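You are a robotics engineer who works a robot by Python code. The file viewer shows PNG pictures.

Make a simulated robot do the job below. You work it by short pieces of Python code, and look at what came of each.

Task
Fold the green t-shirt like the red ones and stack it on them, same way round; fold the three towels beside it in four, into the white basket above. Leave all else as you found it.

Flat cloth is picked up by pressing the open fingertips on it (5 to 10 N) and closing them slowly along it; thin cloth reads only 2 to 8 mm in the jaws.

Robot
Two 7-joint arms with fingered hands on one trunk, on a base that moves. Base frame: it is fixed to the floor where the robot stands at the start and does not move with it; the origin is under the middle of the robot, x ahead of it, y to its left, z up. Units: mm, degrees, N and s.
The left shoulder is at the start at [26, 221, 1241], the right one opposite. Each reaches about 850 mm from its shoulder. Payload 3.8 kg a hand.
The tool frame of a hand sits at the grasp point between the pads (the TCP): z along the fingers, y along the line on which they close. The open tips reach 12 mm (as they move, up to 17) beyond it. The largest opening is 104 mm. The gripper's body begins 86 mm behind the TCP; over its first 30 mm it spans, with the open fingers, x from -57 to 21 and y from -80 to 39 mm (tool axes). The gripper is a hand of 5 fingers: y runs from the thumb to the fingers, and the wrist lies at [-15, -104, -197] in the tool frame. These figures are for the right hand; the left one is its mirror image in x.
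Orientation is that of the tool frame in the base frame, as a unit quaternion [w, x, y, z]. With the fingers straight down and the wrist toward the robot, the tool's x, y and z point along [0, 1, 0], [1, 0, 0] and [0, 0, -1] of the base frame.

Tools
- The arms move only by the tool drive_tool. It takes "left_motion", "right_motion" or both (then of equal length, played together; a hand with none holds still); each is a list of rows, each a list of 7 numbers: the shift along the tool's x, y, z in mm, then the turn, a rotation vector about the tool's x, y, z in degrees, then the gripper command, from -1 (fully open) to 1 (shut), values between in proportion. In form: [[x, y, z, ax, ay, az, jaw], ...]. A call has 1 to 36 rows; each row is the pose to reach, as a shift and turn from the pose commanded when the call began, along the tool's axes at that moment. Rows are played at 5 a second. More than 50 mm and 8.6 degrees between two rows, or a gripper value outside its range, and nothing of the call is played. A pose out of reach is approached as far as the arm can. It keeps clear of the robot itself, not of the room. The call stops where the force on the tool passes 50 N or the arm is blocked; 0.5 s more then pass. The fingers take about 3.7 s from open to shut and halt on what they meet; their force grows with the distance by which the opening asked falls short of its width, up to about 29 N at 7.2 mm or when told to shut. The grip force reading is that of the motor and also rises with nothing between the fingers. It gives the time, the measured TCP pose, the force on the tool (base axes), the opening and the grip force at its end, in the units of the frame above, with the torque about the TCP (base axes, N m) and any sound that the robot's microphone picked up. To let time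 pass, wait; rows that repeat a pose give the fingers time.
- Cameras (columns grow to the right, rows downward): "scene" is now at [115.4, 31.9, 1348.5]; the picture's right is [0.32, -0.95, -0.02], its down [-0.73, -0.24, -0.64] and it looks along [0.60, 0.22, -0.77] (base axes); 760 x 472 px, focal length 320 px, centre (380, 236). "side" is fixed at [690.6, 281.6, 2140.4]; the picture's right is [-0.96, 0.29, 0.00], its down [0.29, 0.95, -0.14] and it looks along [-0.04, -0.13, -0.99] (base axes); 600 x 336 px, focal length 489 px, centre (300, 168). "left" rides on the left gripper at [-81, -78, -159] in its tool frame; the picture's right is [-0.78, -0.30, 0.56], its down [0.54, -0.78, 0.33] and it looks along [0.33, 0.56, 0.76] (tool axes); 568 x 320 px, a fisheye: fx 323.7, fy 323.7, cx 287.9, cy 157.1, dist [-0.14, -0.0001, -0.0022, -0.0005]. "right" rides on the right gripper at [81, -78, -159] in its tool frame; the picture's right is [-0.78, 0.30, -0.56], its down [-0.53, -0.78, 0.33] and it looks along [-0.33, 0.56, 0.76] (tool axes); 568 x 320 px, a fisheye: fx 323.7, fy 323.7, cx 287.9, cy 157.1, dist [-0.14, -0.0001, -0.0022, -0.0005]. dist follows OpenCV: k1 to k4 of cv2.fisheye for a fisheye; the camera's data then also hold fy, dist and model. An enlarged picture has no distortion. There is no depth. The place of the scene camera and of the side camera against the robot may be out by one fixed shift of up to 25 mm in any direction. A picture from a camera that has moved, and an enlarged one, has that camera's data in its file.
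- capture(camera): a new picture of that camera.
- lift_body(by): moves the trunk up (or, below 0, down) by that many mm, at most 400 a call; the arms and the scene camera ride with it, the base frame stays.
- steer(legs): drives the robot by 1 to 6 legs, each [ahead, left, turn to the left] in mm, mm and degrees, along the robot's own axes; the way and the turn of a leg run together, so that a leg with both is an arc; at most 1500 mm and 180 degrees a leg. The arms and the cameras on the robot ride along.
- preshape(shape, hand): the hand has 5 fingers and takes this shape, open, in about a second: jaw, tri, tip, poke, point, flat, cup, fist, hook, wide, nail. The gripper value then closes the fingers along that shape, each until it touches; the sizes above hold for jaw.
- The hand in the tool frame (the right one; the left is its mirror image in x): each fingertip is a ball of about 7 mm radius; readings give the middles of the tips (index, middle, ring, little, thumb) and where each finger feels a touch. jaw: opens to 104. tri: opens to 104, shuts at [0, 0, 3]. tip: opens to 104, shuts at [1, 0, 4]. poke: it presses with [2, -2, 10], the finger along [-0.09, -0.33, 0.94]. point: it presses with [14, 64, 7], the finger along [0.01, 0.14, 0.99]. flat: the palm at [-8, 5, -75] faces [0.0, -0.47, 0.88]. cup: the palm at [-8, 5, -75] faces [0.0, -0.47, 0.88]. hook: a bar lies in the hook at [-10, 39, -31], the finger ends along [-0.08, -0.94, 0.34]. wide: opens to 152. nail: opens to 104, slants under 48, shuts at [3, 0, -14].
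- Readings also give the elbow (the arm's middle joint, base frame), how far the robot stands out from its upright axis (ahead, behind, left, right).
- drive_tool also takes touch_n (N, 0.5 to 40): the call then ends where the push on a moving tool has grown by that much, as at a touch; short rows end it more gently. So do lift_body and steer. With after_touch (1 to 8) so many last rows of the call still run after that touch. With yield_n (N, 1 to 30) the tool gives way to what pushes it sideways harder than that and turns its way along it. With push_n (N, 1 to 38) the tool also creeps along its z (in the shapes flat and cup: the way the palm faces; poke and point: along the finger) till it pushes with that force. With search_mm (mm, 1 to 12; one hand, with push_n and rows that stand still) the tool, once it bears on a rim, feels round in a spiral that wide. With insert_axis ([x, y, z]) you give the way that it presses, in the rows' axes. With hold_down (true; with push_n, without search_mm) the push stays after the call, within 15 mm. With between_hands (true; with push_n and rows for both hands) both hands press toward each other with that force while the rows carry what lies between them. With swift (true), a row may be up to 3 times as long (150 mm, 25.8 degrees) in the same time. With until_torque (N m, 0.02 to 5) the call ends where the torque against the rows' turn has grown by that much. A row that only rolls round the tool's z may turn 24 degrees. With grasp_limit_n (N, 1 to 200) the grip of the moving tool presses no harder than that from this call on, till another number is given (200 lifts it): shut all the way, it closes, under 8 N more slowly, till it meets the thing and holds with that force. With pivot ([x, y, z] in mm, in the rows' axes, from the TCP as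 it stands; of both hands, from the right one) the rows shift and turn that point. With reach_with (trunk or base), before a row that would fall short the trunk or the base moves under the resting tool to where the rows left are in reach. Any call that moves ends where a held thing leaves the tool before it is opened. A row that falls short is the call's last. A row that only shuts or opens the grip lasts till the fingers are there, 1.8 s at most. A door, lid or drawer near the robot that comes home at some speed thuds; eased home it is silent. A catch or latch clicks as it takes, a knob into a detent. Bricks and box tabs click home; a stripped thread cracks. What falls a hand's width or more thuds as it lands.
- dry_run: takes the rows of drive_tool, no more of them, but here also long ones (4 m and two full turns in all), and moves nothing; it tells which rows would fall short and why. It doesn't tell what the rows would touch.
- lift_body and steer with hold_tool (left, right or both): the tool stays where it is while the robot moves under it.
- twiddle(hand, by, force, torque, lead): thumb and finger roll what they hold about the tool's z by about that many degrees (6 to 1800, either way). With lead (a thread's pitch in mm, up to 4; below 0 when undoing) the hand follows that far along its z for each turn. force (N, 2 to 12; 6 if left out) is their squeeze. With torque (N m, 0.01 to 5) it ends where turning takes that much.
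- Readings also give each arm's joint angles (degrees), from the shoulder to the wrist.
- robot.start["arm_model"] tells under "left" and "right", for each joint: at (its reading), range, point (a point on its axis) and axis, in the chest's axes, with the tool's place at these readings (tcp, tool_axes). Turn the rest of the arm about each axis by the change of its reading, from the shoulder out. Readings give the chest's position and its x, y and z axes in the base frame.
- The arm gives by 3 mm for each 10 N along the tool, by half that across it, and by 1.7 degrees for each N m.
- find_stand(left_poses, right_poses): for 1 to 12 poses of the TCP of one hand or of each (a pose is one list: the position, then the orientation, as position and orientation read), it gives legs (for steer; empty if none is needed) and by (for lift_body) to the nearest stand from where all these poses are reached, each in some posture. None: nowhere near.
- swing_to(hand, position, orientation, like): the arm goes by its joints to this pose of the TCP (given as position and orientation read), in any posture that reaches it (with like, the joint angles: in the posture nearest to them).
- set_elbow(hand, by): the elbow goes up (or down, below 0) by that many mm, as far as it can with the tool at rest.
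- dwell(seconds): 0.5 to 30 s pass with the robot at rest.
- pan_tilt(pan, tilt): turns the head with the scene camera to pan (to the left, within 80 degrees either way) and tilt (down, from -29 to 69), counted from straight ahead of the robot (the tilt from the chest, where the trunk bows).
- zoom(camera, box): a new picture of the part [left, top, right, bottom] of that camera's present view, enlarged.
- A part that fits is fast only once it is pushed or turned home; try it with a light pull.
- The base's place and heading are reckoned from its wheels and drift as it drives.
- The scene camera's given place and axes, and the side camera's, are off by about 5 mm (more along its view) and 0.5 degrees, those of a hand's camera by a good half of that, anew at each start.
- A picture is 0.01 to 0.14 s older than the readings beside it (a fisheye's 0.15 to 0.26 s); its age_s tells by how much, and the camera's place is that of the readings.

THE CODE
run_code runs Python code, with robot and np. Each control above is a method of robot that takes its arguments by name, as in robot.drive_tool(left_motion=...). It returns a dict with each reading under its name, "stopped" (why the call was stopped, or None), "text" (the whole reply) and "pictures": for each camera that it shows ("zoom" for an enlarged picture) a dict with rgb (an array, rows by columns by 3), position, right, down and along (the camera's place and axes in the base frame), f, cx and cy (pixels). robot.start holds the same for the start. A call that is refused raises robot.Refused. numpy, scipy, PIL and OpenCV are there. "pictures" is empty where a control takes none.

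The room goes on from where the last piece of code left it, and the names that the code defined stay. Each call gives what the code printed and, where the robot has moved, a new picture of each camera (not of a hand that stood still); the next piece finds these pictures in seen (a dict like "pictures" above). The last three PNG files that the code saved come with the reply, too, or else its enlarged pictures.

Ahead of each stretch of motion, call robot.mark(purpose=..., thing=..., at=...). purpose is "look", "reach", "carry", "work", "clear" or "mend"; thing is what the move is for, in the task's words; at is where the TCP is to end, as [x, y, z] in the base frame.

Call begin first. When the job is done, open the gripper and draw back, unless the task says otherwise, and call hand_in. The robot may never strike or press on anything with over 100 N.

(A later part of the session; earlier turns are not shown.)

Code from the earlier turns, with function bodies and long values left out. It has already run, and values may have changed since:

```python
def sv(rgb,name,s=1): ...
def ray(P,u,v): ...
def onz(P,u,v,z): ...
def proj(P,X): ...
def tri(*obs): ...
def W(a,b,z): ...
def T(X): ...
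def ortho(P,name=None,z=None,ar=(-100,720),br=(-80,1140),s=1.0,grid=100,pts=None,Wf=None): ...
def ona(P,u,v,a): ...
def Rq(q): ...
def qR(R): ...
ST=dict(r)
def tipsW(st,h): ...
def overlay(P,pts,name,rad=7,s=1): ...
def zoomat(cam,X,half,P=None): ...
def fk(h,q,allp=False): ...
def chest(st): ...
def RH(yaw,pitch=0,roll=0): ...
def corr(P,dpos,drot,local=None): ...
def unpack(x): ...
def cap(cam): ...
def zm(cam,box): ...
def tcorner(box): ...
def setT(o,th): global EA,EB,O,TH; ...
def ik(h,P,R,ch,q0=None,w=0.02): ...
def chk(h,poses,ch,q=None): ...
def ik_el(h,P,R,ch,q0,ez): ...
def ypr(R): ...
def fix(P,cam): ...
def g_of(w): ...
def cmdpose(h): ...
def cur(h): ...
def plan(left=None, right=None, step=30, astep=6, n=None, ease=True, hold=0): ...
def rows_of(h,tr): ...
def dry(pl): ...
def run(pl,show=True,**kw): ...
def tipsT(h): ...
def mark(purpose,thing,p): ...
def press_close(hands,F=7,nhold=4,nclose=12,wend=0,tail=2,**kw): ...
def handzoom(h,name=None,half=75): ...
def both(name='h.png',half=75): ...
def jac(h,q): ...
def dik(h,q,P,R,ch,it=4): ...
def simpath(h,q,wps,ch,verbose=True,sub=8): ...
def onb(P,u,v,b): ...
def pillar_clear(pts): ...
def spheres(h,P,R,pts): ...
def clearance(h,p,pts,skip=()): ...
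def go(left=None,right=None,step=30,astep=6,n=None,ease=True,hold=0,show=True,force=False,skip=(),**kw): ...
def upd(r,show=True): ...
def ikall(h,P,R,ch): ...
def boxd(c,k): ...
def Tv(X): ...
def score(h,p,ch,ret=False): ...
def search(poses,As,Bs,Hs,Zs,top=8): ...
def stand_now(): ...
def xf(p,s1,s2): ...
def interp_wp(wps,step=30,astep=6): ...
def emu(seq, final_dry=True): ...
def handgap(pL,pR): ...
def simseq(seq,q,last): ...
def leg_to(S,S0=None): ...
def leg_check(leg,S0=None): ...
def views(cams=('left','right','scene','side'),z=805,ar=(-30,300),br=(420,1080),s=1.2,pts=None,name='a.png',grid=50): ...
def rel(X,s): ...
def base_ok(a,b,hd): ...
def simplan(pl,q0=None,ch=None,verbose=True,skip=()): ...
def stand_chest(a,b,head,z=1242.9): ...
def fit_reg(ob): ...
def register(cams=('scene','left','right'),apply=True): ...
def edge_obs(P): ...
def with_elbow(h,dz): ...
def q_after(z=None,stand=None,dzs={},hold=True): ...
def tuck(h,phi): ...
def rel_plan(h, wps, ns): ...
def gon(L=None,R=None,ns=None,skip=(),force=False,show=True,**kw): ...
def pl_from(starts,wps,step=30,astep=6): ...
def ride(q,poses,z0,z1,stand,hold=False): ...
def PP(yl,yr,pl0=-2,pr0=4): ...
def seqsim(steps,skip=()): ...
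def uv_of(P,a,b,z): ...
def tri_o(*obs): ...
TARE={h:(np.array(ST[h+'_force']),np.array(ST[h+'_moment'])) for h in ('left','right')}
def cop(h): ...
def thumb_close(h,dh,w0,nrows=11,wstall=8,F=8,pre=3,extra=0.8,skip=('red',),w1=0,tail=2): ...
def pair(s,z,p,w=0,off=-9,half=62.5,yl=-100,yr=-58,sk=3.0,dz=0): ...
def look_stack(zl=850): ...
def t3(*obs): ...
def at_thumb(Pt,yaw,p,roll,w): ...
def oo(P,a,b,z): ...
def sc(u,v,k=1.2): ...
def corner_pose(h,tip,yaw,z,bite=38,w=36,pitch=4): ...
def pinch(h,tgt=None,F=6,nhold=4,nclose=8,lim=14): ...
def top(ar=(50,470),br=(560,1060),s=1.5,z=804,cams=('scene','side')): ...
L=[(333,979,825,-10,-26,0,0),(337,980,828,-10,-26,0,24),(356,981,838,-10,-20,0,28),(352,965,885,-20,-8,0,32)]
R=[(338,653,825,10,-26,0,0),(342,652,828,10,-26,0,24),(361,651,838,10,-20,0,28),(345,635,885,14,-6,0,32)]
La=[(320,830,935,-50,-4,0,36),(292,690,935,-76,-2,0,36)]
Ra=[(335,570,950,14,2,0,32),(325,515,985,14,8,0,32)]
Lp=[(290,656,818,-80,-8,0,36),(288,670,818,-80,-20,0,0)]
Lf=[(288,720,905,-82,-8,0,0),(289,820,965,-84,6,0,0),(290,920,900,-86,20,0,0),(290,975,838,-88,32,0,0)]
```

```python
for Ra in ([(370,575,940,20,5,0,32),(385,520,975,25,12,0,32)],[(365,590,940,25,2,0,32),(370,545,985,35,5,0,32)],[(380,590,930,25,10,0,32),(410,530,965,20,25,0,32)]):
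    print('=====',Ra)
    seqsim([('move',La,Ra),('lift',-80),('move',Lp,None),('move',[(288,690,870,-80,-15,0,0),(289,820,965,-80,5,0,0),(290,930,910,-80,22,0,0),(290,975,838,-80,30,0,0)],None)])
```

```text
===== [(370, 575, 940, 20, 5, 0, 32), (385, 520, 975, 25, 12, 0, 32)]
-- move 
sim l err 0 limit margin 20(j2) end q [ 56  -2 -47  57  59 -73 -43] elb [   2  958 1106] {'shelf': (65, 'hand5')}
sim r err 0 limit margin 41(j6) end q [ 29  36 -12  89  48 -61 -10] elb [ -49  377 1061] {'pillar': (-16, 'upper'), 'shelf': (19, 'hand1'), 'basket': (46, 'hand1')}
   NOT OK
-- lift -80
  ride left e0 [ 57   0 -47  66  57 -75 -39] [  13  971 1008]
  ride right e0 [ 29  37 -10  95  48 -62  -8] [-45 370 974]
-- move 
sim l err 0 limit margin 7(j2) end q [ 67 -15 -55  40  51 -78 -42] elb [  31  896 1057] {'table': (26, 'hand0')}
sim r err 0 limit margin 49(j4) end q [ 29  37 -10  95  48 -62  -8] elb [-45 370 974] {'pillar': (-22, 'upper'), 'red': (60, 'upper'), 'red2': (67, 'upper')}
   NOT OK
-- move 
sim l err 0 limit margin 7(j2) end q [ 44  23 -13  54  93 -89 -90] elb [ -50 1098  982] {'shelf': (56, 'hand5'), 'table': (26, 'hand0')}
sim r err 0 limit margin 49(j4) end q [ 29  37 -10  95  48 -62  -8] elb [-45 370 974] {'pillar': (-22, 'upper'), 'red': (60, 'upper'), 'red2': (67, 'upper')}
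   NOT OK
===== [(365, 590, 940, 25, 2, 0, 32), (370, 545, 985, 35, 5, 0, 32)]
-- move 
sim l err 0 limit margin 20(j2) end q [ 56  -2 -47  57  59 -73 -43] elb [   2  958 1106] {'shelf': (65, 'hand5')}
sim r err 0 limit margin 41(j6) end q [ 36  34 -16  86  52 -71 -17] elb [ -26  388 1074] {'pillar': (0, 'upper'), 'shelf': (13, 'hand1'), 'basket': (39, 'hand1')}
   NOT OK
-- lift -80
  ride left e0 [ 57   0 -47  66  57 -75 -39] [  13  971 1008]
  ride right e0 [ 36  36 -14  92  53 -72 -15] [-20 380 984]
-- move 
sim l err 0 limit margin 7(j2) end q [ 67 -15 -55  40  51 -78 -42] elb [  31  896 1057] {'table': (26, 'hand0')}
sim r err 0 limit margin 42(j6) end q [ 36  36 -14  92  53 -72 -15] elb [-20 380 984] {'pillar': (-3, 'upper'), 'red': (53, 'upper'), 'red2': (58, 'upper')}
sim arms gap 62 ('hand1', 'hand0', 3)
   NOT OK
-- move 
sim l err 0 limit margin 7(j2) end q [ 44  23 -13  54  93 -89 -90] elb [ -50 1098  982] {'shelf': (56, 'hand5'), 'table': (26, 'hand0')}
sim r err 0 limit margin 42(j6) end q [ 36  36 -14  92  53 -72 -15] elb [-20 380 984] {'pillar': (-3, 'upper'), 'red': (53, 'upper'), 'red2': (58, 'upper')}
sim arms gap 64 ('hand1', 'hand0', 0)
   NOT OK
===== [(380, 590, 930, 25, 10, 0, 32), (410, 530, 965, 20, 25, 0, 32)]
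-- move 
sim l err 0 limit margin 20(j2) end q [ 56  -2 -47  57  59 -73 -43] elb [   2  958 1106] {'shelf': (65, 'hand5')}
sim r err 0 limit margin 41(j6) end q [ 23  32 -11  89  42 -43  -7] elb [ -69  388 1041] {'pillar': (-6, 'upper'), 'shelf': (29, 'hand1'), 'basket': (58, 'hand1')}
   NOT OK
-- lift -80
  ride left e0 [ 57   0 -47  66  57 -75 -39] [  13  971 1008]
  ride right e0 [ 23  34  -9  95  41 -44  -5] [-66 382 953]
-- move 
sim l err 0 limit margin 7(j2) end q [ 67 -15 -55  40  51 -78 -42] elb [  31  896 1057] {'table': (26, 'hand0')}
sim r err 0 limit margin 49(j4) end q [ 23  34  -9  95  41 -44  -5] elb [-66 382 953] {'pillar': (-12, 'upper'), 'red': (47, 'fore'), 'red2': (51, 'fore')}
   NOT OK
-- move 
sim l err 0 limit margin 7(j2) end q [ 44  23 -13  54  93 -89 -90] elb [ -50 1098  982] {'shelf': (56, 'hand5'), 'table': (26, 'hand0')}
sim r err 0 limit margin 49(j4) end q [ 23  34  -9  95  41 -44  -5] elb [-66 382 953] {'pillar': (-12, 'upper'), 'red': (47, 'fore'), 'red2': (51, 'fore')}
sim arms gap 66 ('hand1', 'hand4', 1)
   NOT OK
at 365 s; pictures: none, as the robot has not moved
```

```python
for de,Ra in ((-55,[(355,580,940,16,3,0,32),(355,530,975,18,8,0,32)]),(-70,[(355,580,940,16,3,0,32),(355,530,975,18,8,0,32)])):
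    print('=====',Ra)
    seqsim([('elbow','right',de),('move',La,Ra),('lift',-80),('move',Lp,None),('move',[(288,690,870,-80,-15,0,0),(289,820,965,-80,5,0,0),(290,930,910,-80,22,0,0),(290,975,838,-80,30,0,0)],None)])
```

```text
===== [(355, 580, 940, 16, 3, 0, 32), (355, 530, 975, 18, 8, 0, 32)]
-- elbow right
   right 0 [ 28.  -1.  -3.  83.   3. -78.  -5.] [ -47.5  551.5 1013.7]
-- move 
sim l err 0 limit margin 20(j2) end q [ 56  -2 -47  57  59 -73 -43] elb [   2  958 1106] {'shelf': (65, 'hand5')}
sim r err 0 limit margin 21(j2) end q [ 25   8   9  98  20 -79 -19] elb [ -58  496 1008] {'shelf': (40, 'hand0'), 'basket': (66, 'hand1')}
-- lift -80
  ride left e0 [ 57   0 -47  66  57 -75 -39] [  13  971 1008]
  ride right e0 [ 26   8  10 103  20 -81 -18] [-53 495 917]
-- move 
sim l err 0 limit margin 7(j2) end q [ 67 -15 -55  40  51 -78 -42] elb [  31  896 1057] {'table': (26, 'hand0')}
sim r err 0 limit margin 31(j2) end q [ 26   8  10 103  20 -81 -18] elb [-53 495 917] {'table': (60, 'upper'), 'red2': (37, 'upper')}
sim arms gap 62 ('hand6', 'hand4', 4)
-- move 
sim l err 0 limit margin 7(j2) end q [ 44  23 -13  54  93 -89 -90] elb [ -50 1098  982] {'shelf': (56, 'hand5'), 'table': (26, 'hand0')}
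sim r err 0 limit margin 31(j2) end q [ 26   8  10 103  20 -81 -18] elb [-53 495 917] {'table': (60, 'upper'), 'red2': (37, 'upper')}
sim arms gap 62 ('hand6', 'hand4', 0)
===== [(355, 580, 940, 16, 3, 0, 32), (355, 530, 975, 18, 8, 0, 32)]
-- elbow right
   right 0 [ 28.  -1.  -3.  83.   3. -78.  -5.] [ -47.6  551.5 1013.7]
-- move 
sim l err 0 limit margin 20(j2) end q [ 56  -2 -47  57  59 -73 -43] elb [   2  958 1106] {'shelf': (65, 'hand5')}
sim r err 0 limit margin 21(j2) end q [ 25   8   9  98  20 -79 -19] elb [ -58  496 1008] {'shelf': (40, 'hand0'), 'basket': (66, 'hand1')}
-- lift -80
  ride left e0 [ 57   0 -47  66  57 -75 -39] [  13  971 1008]
  ride right e0 [ 26   8  10 103  20 -81 -18] [-53 495 917]
-- move 
sim l err 0 limit margin 7(j2) end q [ 67 -15 -55  40  51 -78 -42] elb [  31  896 1057] {'table': (26, 'hand0')}
sim r err 0 limit margin 31(j2) end q [ 26   8  10 103  20 -81 -18] elb [-53 495 917] {'table': (60, 'upper'), 'red2': (37, 'upper')}
sim arms gap 62 ('hand6', 'hand4', 4)
-- move 
sim l err 0 limit margin 7(j2) end q [ 44  23 -13  54  93 -89 -90] elb [ -50 1098  982] {'shelf': (56, 'hand5'), 'table': (26, 'hand0')}
sim r err 0 limit margin 31(j2) end q [ 26   8  10 103  20 -81 -18] elb [-53 495 917] {'table': (60, 'upper'), 'red2': (37, 'upper')}
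sim arms gap 62 ('hand6', 'hand4', 0)
at 365 s; pictures: none, as the robot has not moved
```

```python
mark('clear','yellow towel',(355,530,975))
r=upd(robot.set_elbow(hand='right',by=-23),False); print(ST['right_joint angles'],T(ST['right_elbow']))
mark('reach','yellow towel',(286,656,818))
La=[(320,830,935,-50,-4,0,36),(287,670,935,-78,-6,0,36)]
r=go(La,[(355,580,940,16,3,0,32),(355,530,975,18,8,0,32)],show=False)
print(r['stopped'])
r=upd(robot.lift_body(by=-80))
print(cur('left'),cur('right'))
top(ar=(170,400),br=(560,800),s=3,cams=('scene','left'))
```

```text
[30.2, 10.5, -15.7, 83.3, 13.9, -76.8, 6.3] [ -36.   496.7 1019.9]
sim l err 0 limit margin 16(j2) end q [ 59  -6 -49  53  57 -75 -42] elb [  11  937 1118] {'shelf': (64, 'hand5')}
sim r err 0 limit margin 34(j2) end q [ 24  22  -2  98  30 -74  -6] elb [ -62  429 1022] {'pillar': (34, 'upper'), 'shelf': (40, 'hand0'), 'basket': (66, 'hand1')}
sim arms gap 68 ('hand0', 'hand0', 12)
dry: 13 rows; every row is in reach
None
t 370.1 stopped: None
  l T [286.4 670.4 855.3] ypr [-78.1  -5.9   0.2] F [-0.1 -0.1 -0.3] w 36.7 g 0.1 q [ 56  -6 -44  62  49 -80 -40] elb [  15  939 1011]
  r T [355.4 530.4 897. ] ypr [18.   8.2  0.1] F [ 0.3 -0.5 -0.1] w 31.1 g 0.1 q [ 25  32  -7 103  35 -72   2] elb [-57 390 952]
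   ['the right forearm leant on something, up to 11 N']
[286.4 670.4 855.3 -78.1  -5.9   0.2  36. ] [355.4 530.4 897.   18.    8.2   0.1  32. ]
at 370 s; pictures: scene, right, left, side, a.png
```

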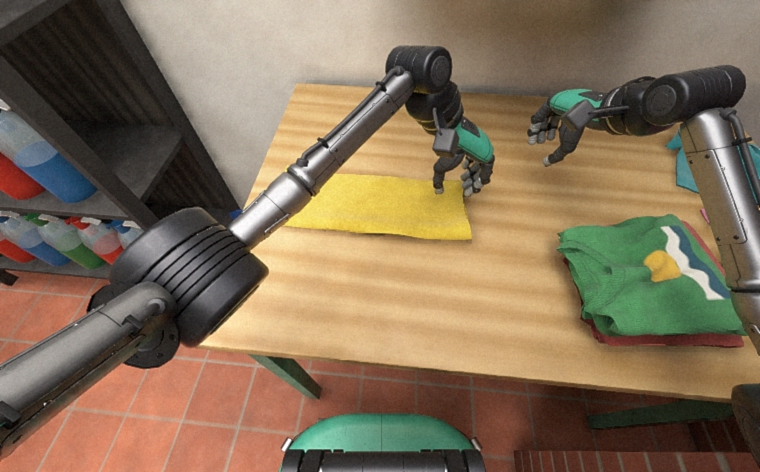

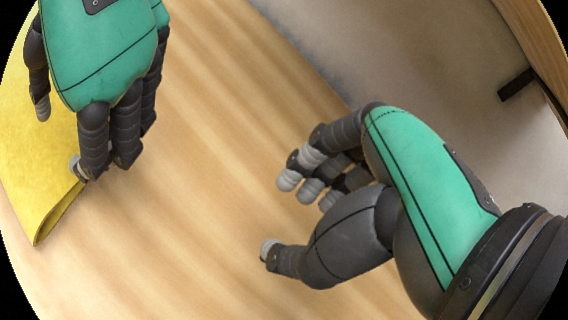

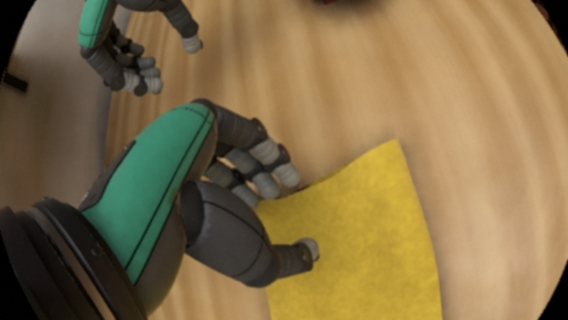

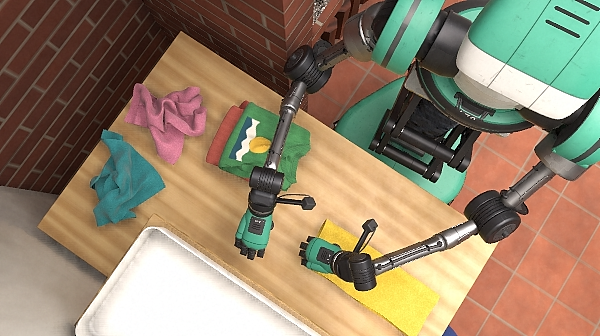

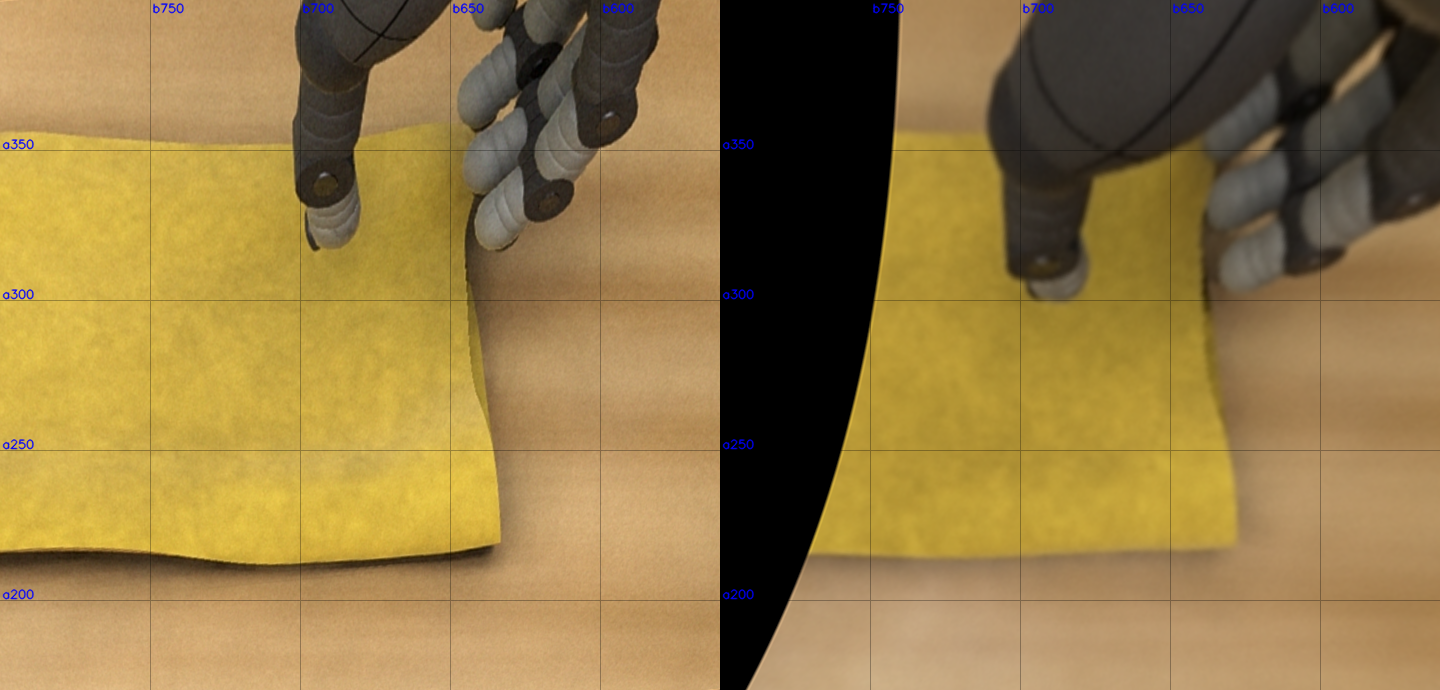

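```python
print(r['text'][:1800])
seqsim([('elbow','right',-28)])
P=cap('side'); z_=zm('side',[270,10,370,110]); sv(z_['rgb'],'a.png')
```

```text
clock: 370.1
left_position: [642.4, 349.3, 855.3]
left_orientation: [-0.047, 0.897, 0.44, -0.021]
left_force: [0.0, -0.1, -0.3]
left_moment: [0.0, -0.02, 0.0]
left_width: 36.7
left_grasp_force: 0.1
left_shape: jaw
left_fingertips: [[-4.9, 25.0, 4.2], [11.3, 24.9, 3.9], [26.8, 25.1, 0.0], [43.4, 27.8, -11.5], [-0.1, -25.6, 2.5]]
left_joint angles: [56.3, -6.4, -43.6, 62.0, 49.4, -79.7, -40.5]
left_elbow: [261.9, 378.0, 1011.0]
right_position: [785.6, 287.3, 897.0]
right_orientation: [0.019, 0.272, 0.96, 0.069]
right_force: [0.5, -0.2, -0.1]
right_moment: [0.03, 0.05, 0.04]
right_width: 31.1
right_grasp_force: 0.1
right_shape: jaw
right_fingertips: [[5.6, 23.0, 4.0], [-10.7, 23.5, 5.2], [-29.0, 23.6, 0.4], [-43.1, 26.0, -12.6], [0.0, -23.9, 3.4]]
right_joint angles: [25.4, 31.5, -6.6, 103.4, 35.2, -71.5, 1.5]
right_elbow: [562.0, -87.1, 951.8]
the right forearm leant on something, up to 11 N
trunk travel left (down, up): [-254.0, 202.0]
robot x, y, heading: [188.3, 61.8, 46.1]
stands out: [630.0, 380.0, 330.0, 440.0]
chest position: [191.3, 64.1, 1182.9]
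chest axes: [[0.6924, 0.7134, -0.1076], [-0.7176, 0.6965, -0.0004], [0.0746, 0.0775, 0.9942]]
head pan, tilt: [0.1, 50.0]
-- elbow right
   right 0 [ 25.  16.   5. 103.  26. -79. -11.] [-55.3 458.4 922.9]
at 370 s; pictures: a.png
```

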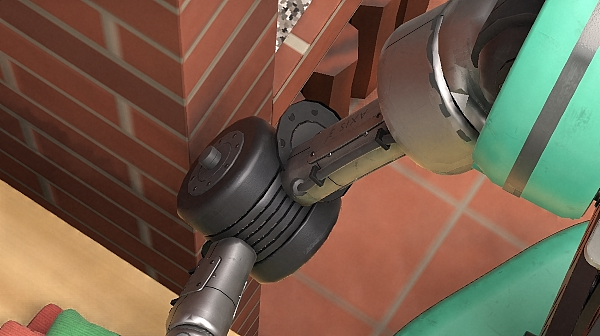

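```python
mark('mend','right elbow clear of the pillar',cur('right'))
r=upd(robot.set_elbow(hand='right',by=-27)); 
TARE['left']=(np.array(ST['left_force']),np.array(ST['left_moment']))
mark('reach','yellow towel',(286,650,818))
r=go([(286,652,826,-84,-9,0,40)],None,step=14)
print(tipsT('left'))
sv(np.hstack([handzoom('left',half=70)['rgb'],handzoom('left',half=35)['rgb']]),'h.png')
P=cap('right'); u,v=proj(P,ST['left_position']); sv(zm('right',[max(0,u-60),v-60,u+60,v+60])['rgb'],'g.png')
```

```text
t 371.1 stopped: None
  l T [286.4 669.5 853.9] ypr [-78.   -6.    0.1] F [-0.4 -0.2 -0.3] w 36.7 g 0.0 q [ 56  -6 -44  62  49 -80 -40] elb [  15  938 1010]
  r T [355.4 529.9 895.5] ypr [18.   8.1  0.1] F [-0.5  0.  -0.1] w 31.1 g 0.0 q [ 25  19   2 103  28 -77  -8] elb [-57 442 927]
sim l err 0 limit margin 11(j2) end q [ 59 -12 -46  49  50 -77 -49] elb [  21  910 1027] {'table': (42, 'hand0')}
sim arms gap 67 ('hand0', 'hand0', 1)
dry: 4 rows; every row is in reach
t 372.4 stopped: None
  l T [286.1 652.1 826.1] ypr [-84.1  -9.3   0.1] F [-0.4  0.2  0.1] w 40.2 g 0.1 q [ 63  -9 -55  50  59 -74 -46] elb [  30  923 1038]
  r T [355.6 530.3 894.8] ypr [18.   7.9  0.2] F [-0.2 -0.1  0. ] w 31.1 g 0.1 q [ 25  19   2 103  28 -77  -8] elb [-57 442 927]
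[[283.5 625.9 817.9]
 [299.9 627.2 817.3]
 [317.1 629.1 821.6]
 [331.4 626.3 833.9]
 [283.3 678.8 827.7]]
at 372 s; pictures: scene, left, side, h.png, g.png
```

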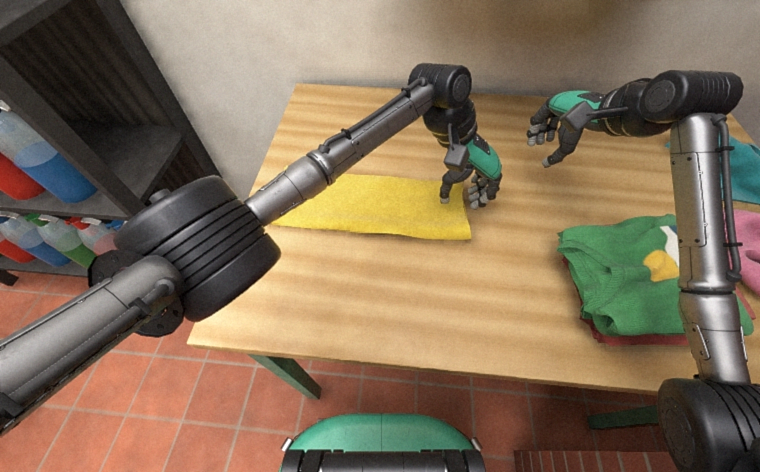

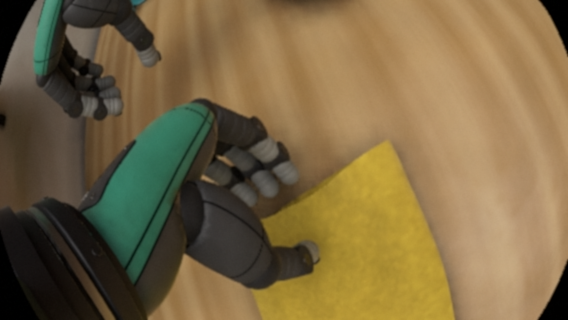

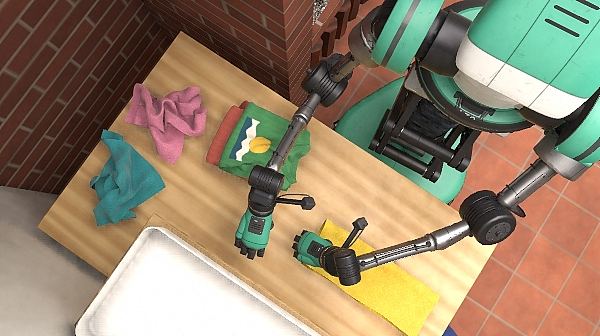

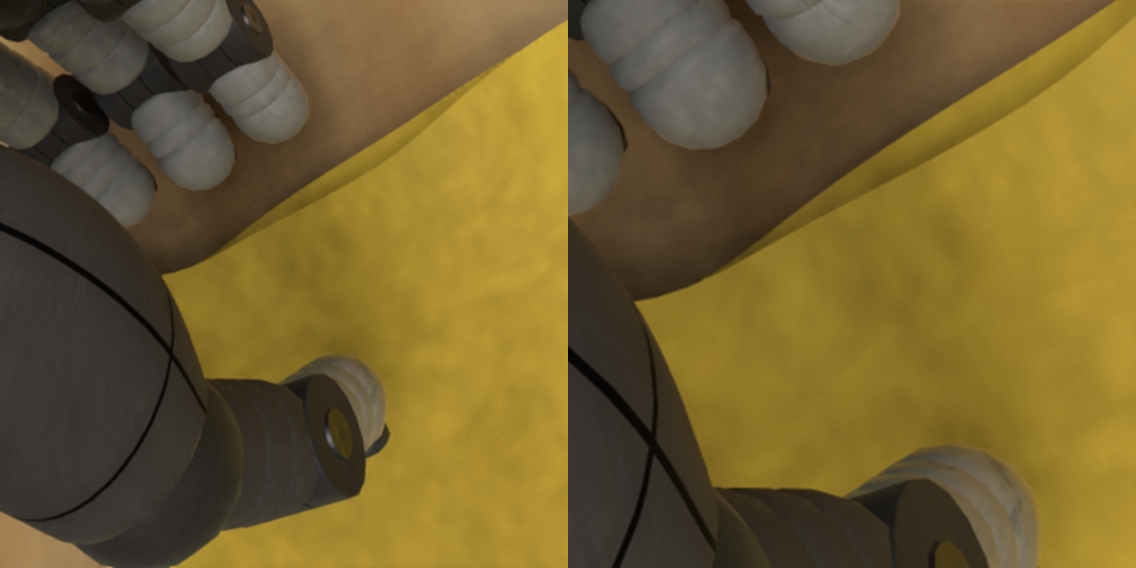

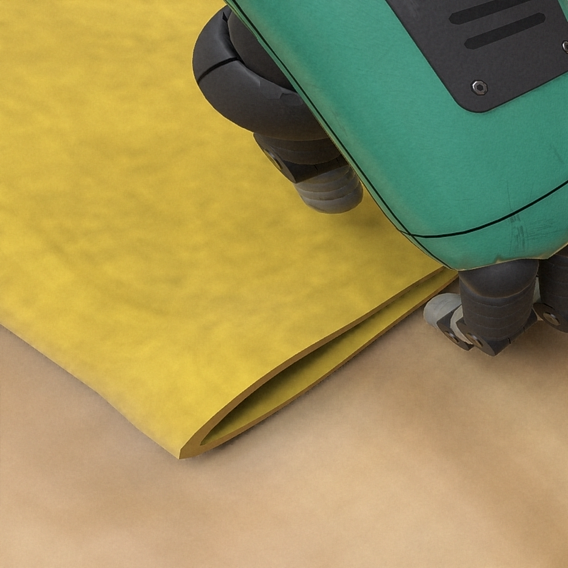

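```python
TARE['left']=(np.array(ST['left_force']),np.array(ST['left_moment']))
mark('work','yellow towel',(286,654,815))
c=cur('left'); t=c.copy(); t[1]+=2; t[4]=-7
r=run({'left':np.array([c+(t-c)*min(1,(i+1)/2) for i in range(6)])},push_n=7,hold_down=True)
print(cop('left')); print(tipsT('left')); print([l for l in r['text'].split('\n') if 'touch' in l or 'feel' in l])
P=cap('right'); u,v=proj(P,ST['left_position']); sv(zm('right',[max(0,u-50),v-50,u+50,v+50])['rgb'],'g.png')
```

```text
t 373.8 stopped: None
  l T [286.1 654.8 814.6] ypr [-84.   -6.5   0.3] F [0.5 0.5 5.8] w 40.5 g 0.1 q [ 61  -8 -54  51  60 -72 -48] elb [  25  930 1028]
  r T [355.3 530.3 895.9] ypr [18.   8.1  0.1] F [-0.1 -0.1 -0.1] w 31.1 g 0.0 q [ 25  19   2 103  28 -77  -8] elb [-57 442 928]
   ['left_touch: [[-9.7, 27.0, 11.3], [7.0, 25.0, 12.2], -, -, -]']
(array([ 1. , -0.8, -5.6]), np.float64(-6.7), np.float64(22.7))
[[282.6 627.8 807.8]
 [300.  629.5 807.1]
 [317.1 631.6 811.4]
 [331.4 629.3 824. ]
 [283.  682.4 814.6]]
['left_touch: [[-9.7, 27.0, 11.3], [7.0, 25.0, 12.2], -, -, -]']
at 374 s; pictures: scene, left, side, g.png
```

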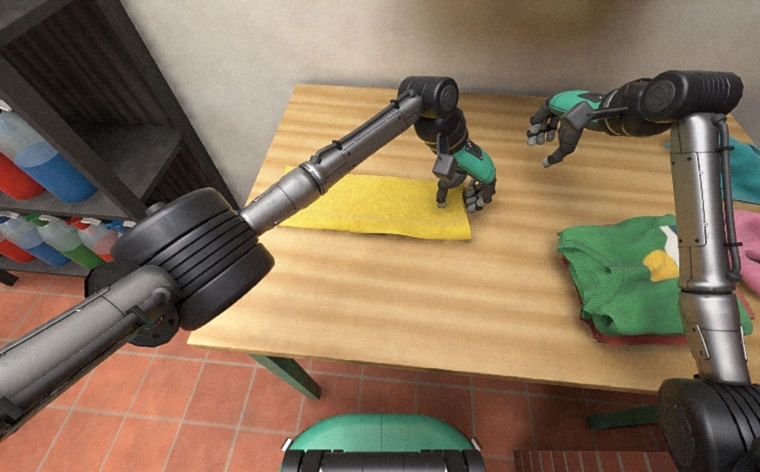

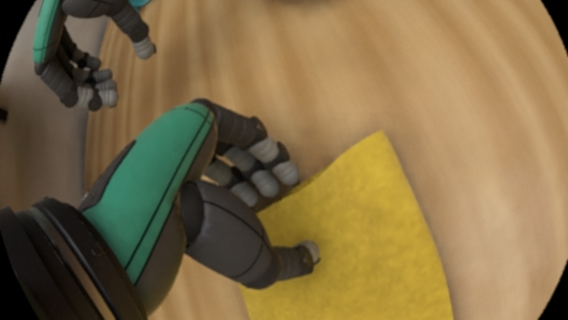

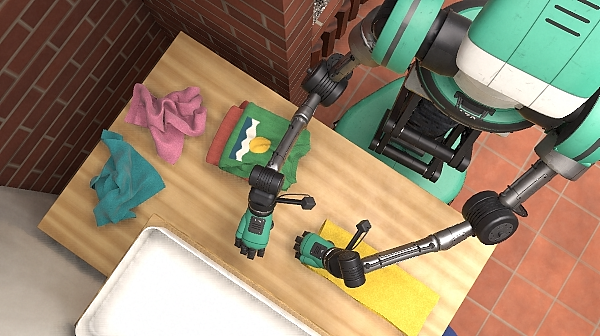

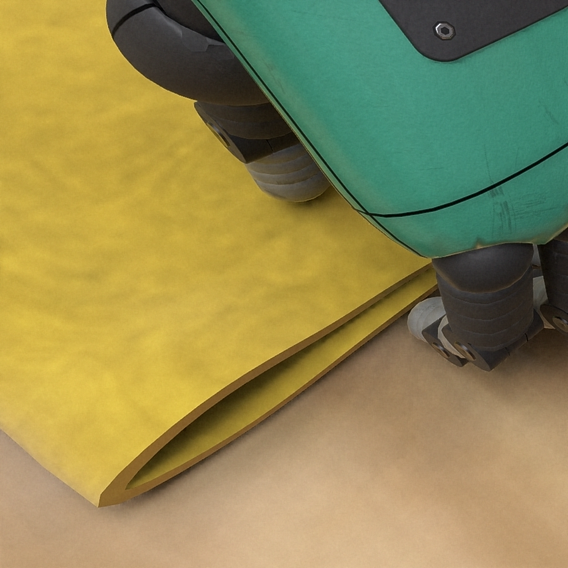

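```python
r=thumb_close('left',4.0,40,nrows=10,wstall=10,F=8,pre=2,extra=0.8,skip=())
print(cop('left')); print(tipsT('left'))
P=cap('right'); u,v=proj(P,ST['left_position']); sv(zm('right',[max(0,u-50),v-50,u+50,v+50])['rgb'],'g.png')
handzoom('left','h.png',half=55)
```

```text
[[286.  654.8 811.8 -84.   -4.2   0.3  40. ]
 [284.8 666.6 811.3 -84.   -7.7   0.3  16. ]
 [284.5 669.5 811.  -84.   -9.6   0.3   0. ]]
sim l err 0 limit margin 16(j2) end q [ 61  -6 -55  51  59 -74 -47] elb [  25  935 1028] {'table': (27, 'hand0')}
t 377.1 stopped: None
  l T [283.6 668.3 813.9] ypr [-84.2  -9.6  -0.2] F [ 0.1 -2.5  7.4] w 12.2 g 13.9 q [ 62  -7 -55  51  59 -74 -47] elb [  27  934 1029]
  r T [355.1 529.9 895.8] ypr [18.   8.1  0.1] F [-0.1 -0.  -0.2] w 31.1 g 0.0 q [ 25  19   2 103  28 -77  -8] elb [-56 442 927]
   ['left_touch: [[-9.0, 13.4, 11.5], -, -, -, -]']
(array([ 0.2,  1.4, -7.6]), np.float64(-9.6), np.float64(7.2))
[[278.9 657.2 807.8]
 [295.7 657.7 807.9]
 [312.2 661.8 811.8]
 [326.9 660.7 824.3]
 [283.7 675.  813.8]]
at 377 s; pictures: scene, left, side, g.png, h.png
```

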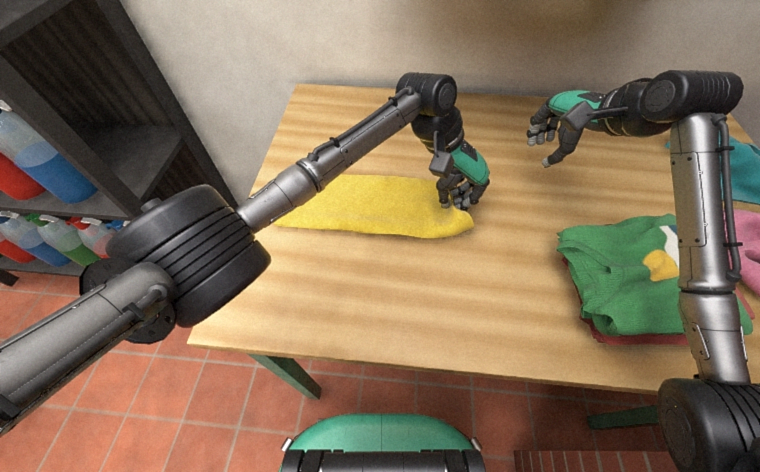

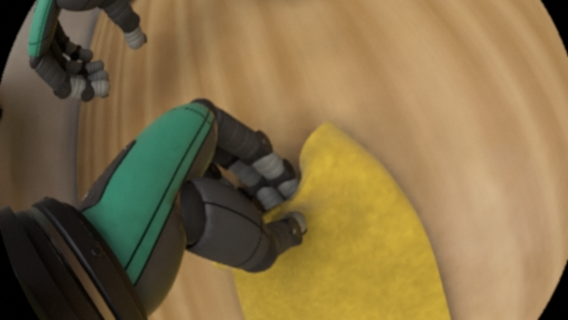

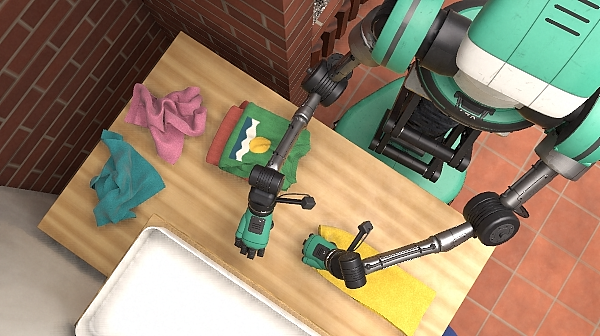

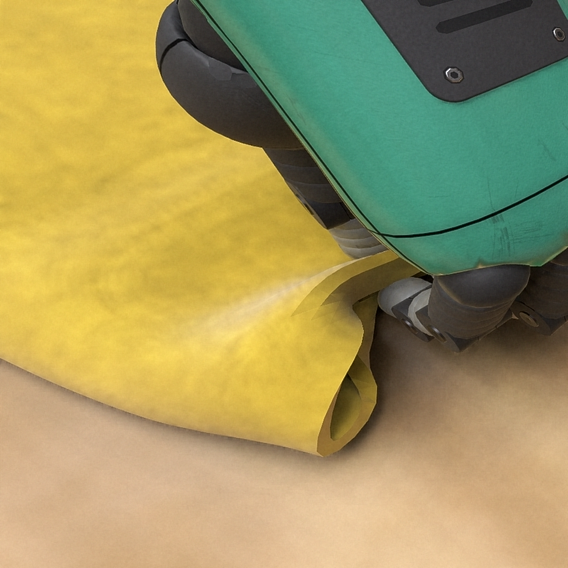

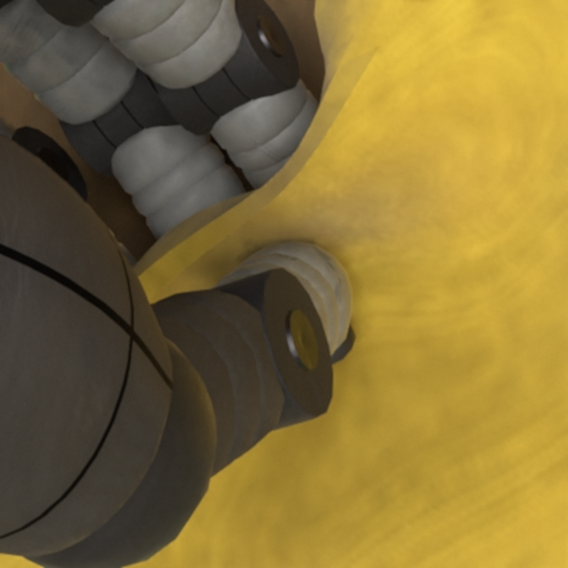

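```python
mark('work','yellow towel',(285,975,838))
r=go([(284,676,850,-84,-10,0,0),(284,720,910,-83,-6,0,0)],None,step=22)
P=cap('right'); u,v=proj(P,ST['left_position']); sv(zm('right',[max(0,u-90),max(0,v-50),u+90,v+130])['rgb'],'g.png')
top(ar=(150,420),br=(600,1060),s=1.8)
```

```text
sim l err 0 limit margin 16(j2) end q [ 63   4 -48  70  64 -85 -41] elb [  31  992 1035] {'shelf': (58, 'hand5'), 'table': (38, 'hand0')}
dry: 7 rows; every row is in reach
t 378.9 stopped: None
  l T [284.1 721.8 908. ] ypr [-82.8  -6.5   0.4] F [-1.  -0.1 -0.2] w 10.8 g 13.8 q [ 67   8 -56  71  70 -81 -38] elb [  38 1009 1049]
  r T [355.7 530.2 895.4] ypr [18.   8.1  0.1] F [-0.1  0.1 -0.3] w 31.1 g 0.1 q [ 25  20   2 103  28 -77  -8] elb [-56 441 927]
at 379 s; pictures: scene, left, side, g.png, a.png
```

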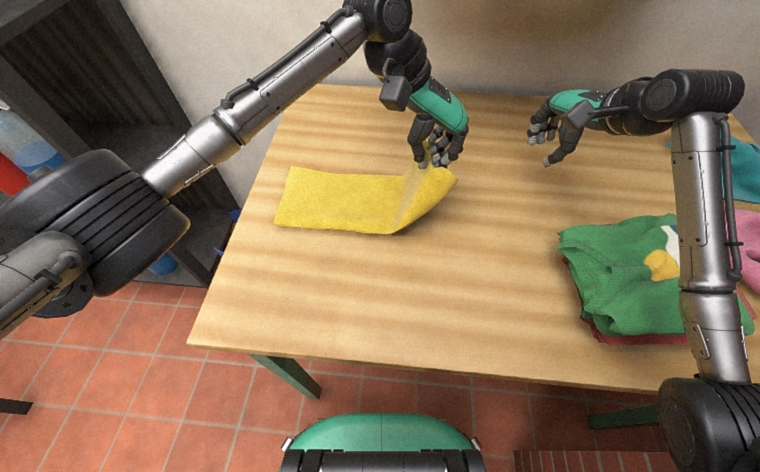

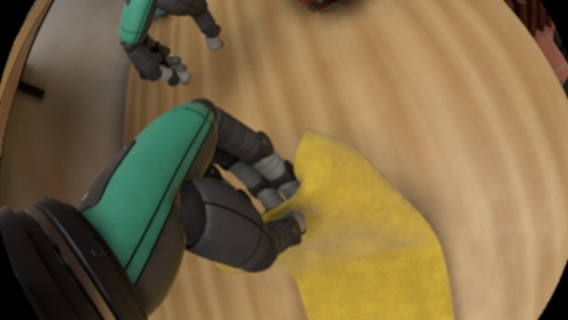

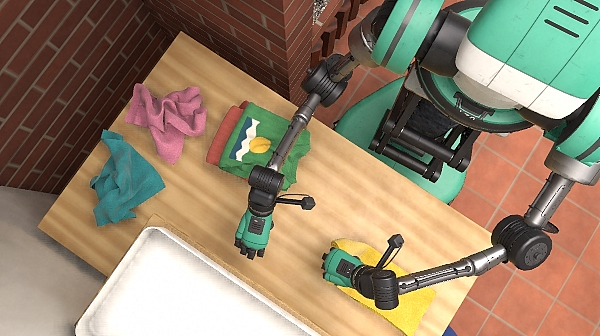

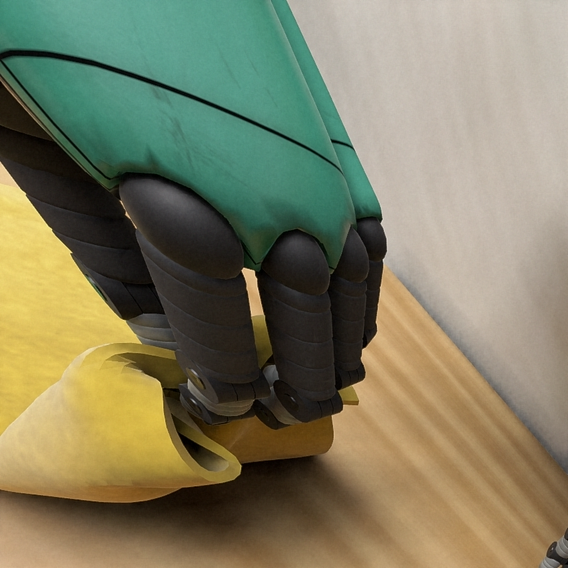

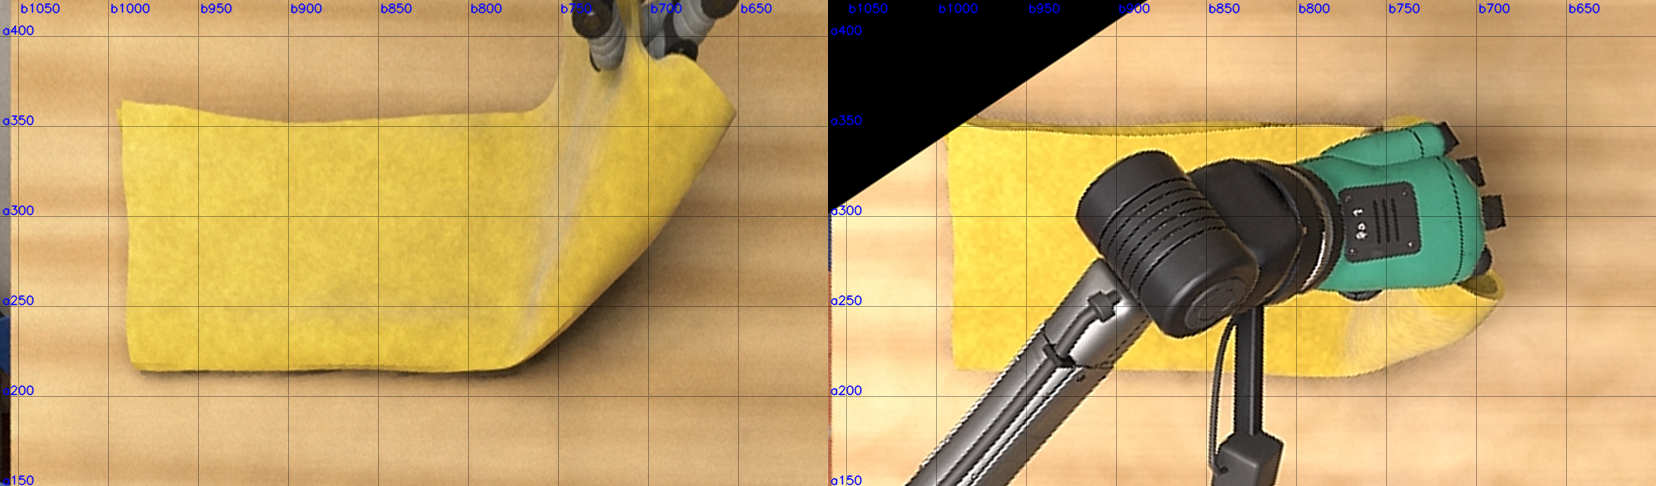

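```python
r=go([(285,790,948,-82,3,0,0),(286,870,943,-82,15,0,0),(287,935,898,-82,27,0,0),(287,973,838,-82,35,0,0)],None,step=30)
top(ar=(150,420),br=(700,1080),s=2.0,z=812,cams=('scene','left','side'))
P=cap('right'); u,v=proj(P,W(285,900,820)); print(u,v)
```

```text
sim l err 0 limit margin 27(j6) end q [ 47  28 -24  50 109 -88 -95] elb [ -45 1113  995] {'shelf': (61, 'hand5'), 'table': (43, 'hand3')}
dry: 12 rows; every row is in reach
t 382.1 stopped: None
  l T [287.7 972.7 837.6] ypr [-82.2  35.   -0.1] F [-0.2  0.4  0.2] w 10.8 g 14.0 q [ 47  27 -22  49 107 -89 -95] elb [ -44 1109  994]
  r T [355.6 530.3 895.5] ypr [18.   8.1  0.1] F [-0.3 -0.  -0.6] w 31.1 g 0.0 q [ 25  20   2 103  28 -77  -8] elb [-57 442 927]
16.15178148462104 20.336916610781174
at 382 s; pictures: scene, left, side
```

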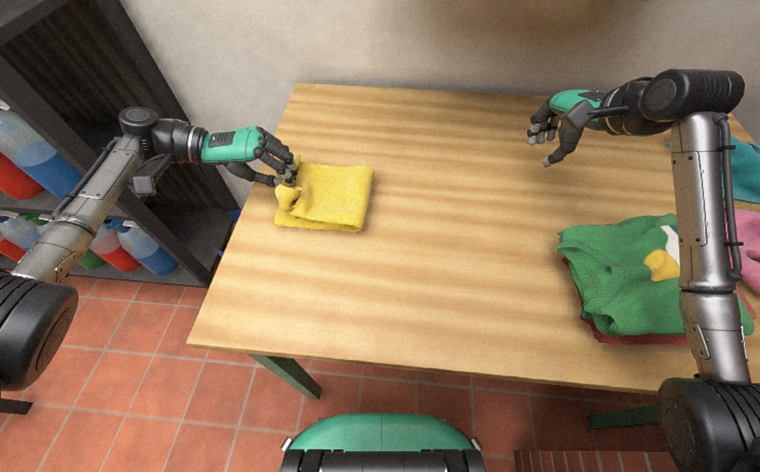

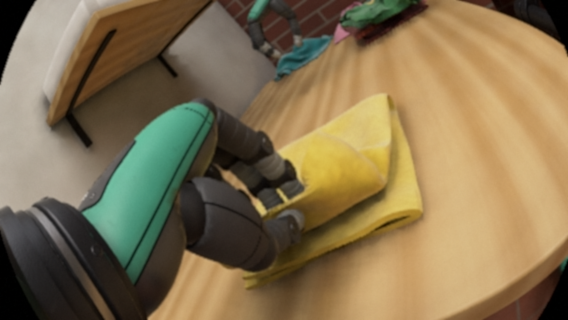

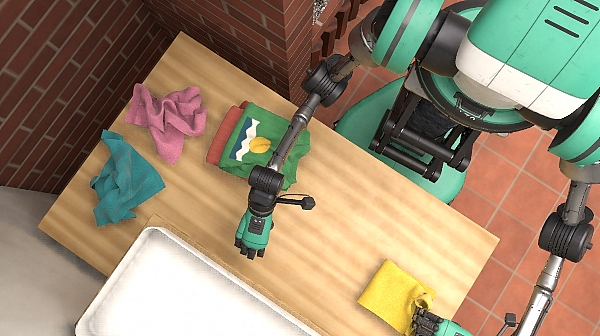

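```python
top(ar=(170,400),br=(780,1060),s=2.2,z=815,cams=('scene','side'))
sv(zm('scene',[255,140,385,245])['rgb'],'b.png')
handzoom('left','h.png',half=90)
```

```text
at 382 s; pictures: a.png, b.png, h.png
```

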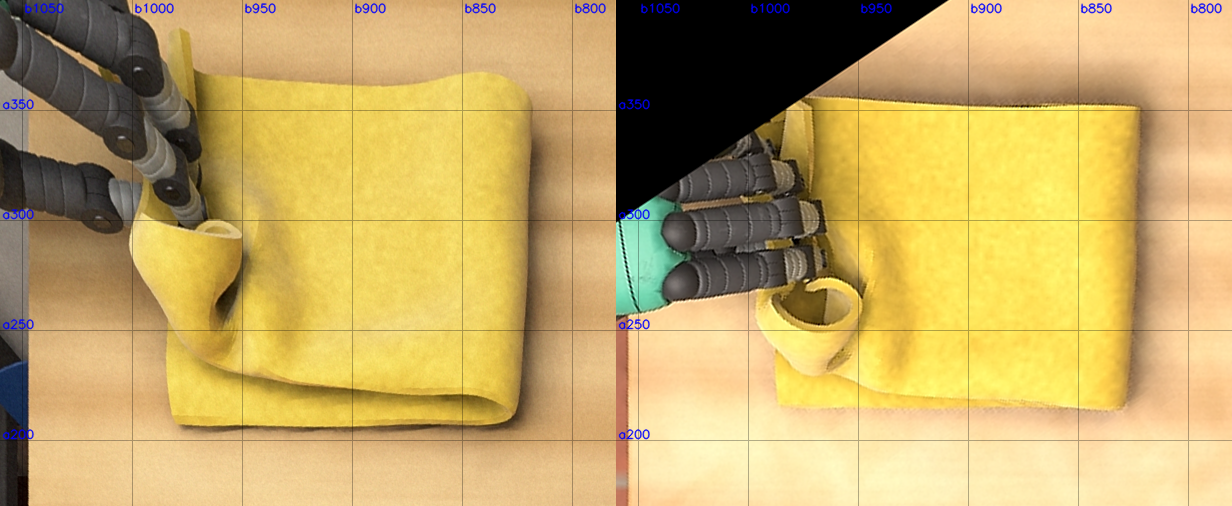

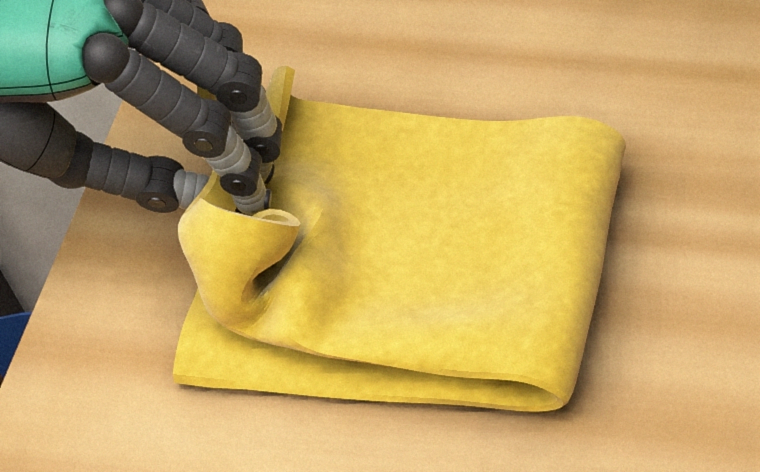

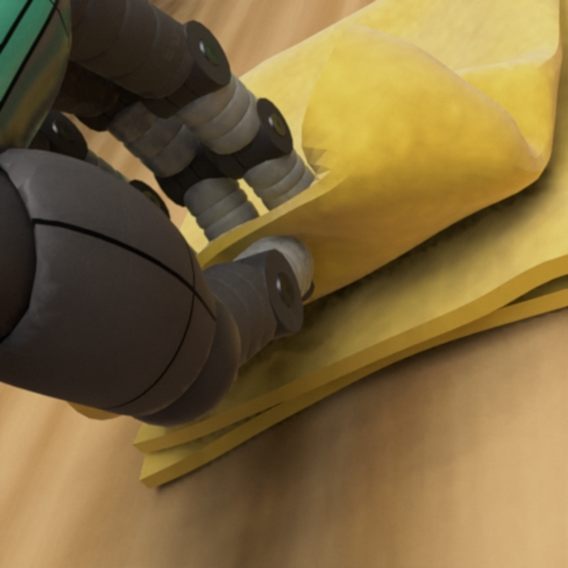

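```python
mark('clear','yellow towel',(285,1040,880))
r=gon([(285,966,831,-82,36,0,0),(285,964,833,-82,36,0,22),(283,1005,834,-82,36,0,22),(280,1040,862,-80,32,0,24)],None,[2,4,4,3])
top(ar=(170,400),br=(780,1060),s=2.2,z=815,cams=('scene','side'))
sv(zm('scene',[255,140,385,245])['rgb'],'b.png')
```

```text
sim l err 0 limit margin 22(j6) end q [ 48  34 -20  49 107 -92 -93] elb [ -52 1138 1010] {'table': (35, 'hand3')}
dry: 13 rows; every row is in reach
t 385.4 stopped: None
  l T [ 280.  1039.7  861.4] ypr [-80.1  32.    0.1] F [-0.4  0.2 -0.2] w 23.2 g 0.1 q [ 48  34 -22  49 108 -92 -94] elb [ -53 1139 1012]
  r T [355.7 530.3 895.5] ypr [18.   8.1  0.1] F [-0.3 -0.2 -0.3] w 31.1 g 0.0 q [ 25  19   2 103  28 -77  -8] elb [-57 442 928]
at 385 s; pictures: scene, left, side, a.png, b.png
```

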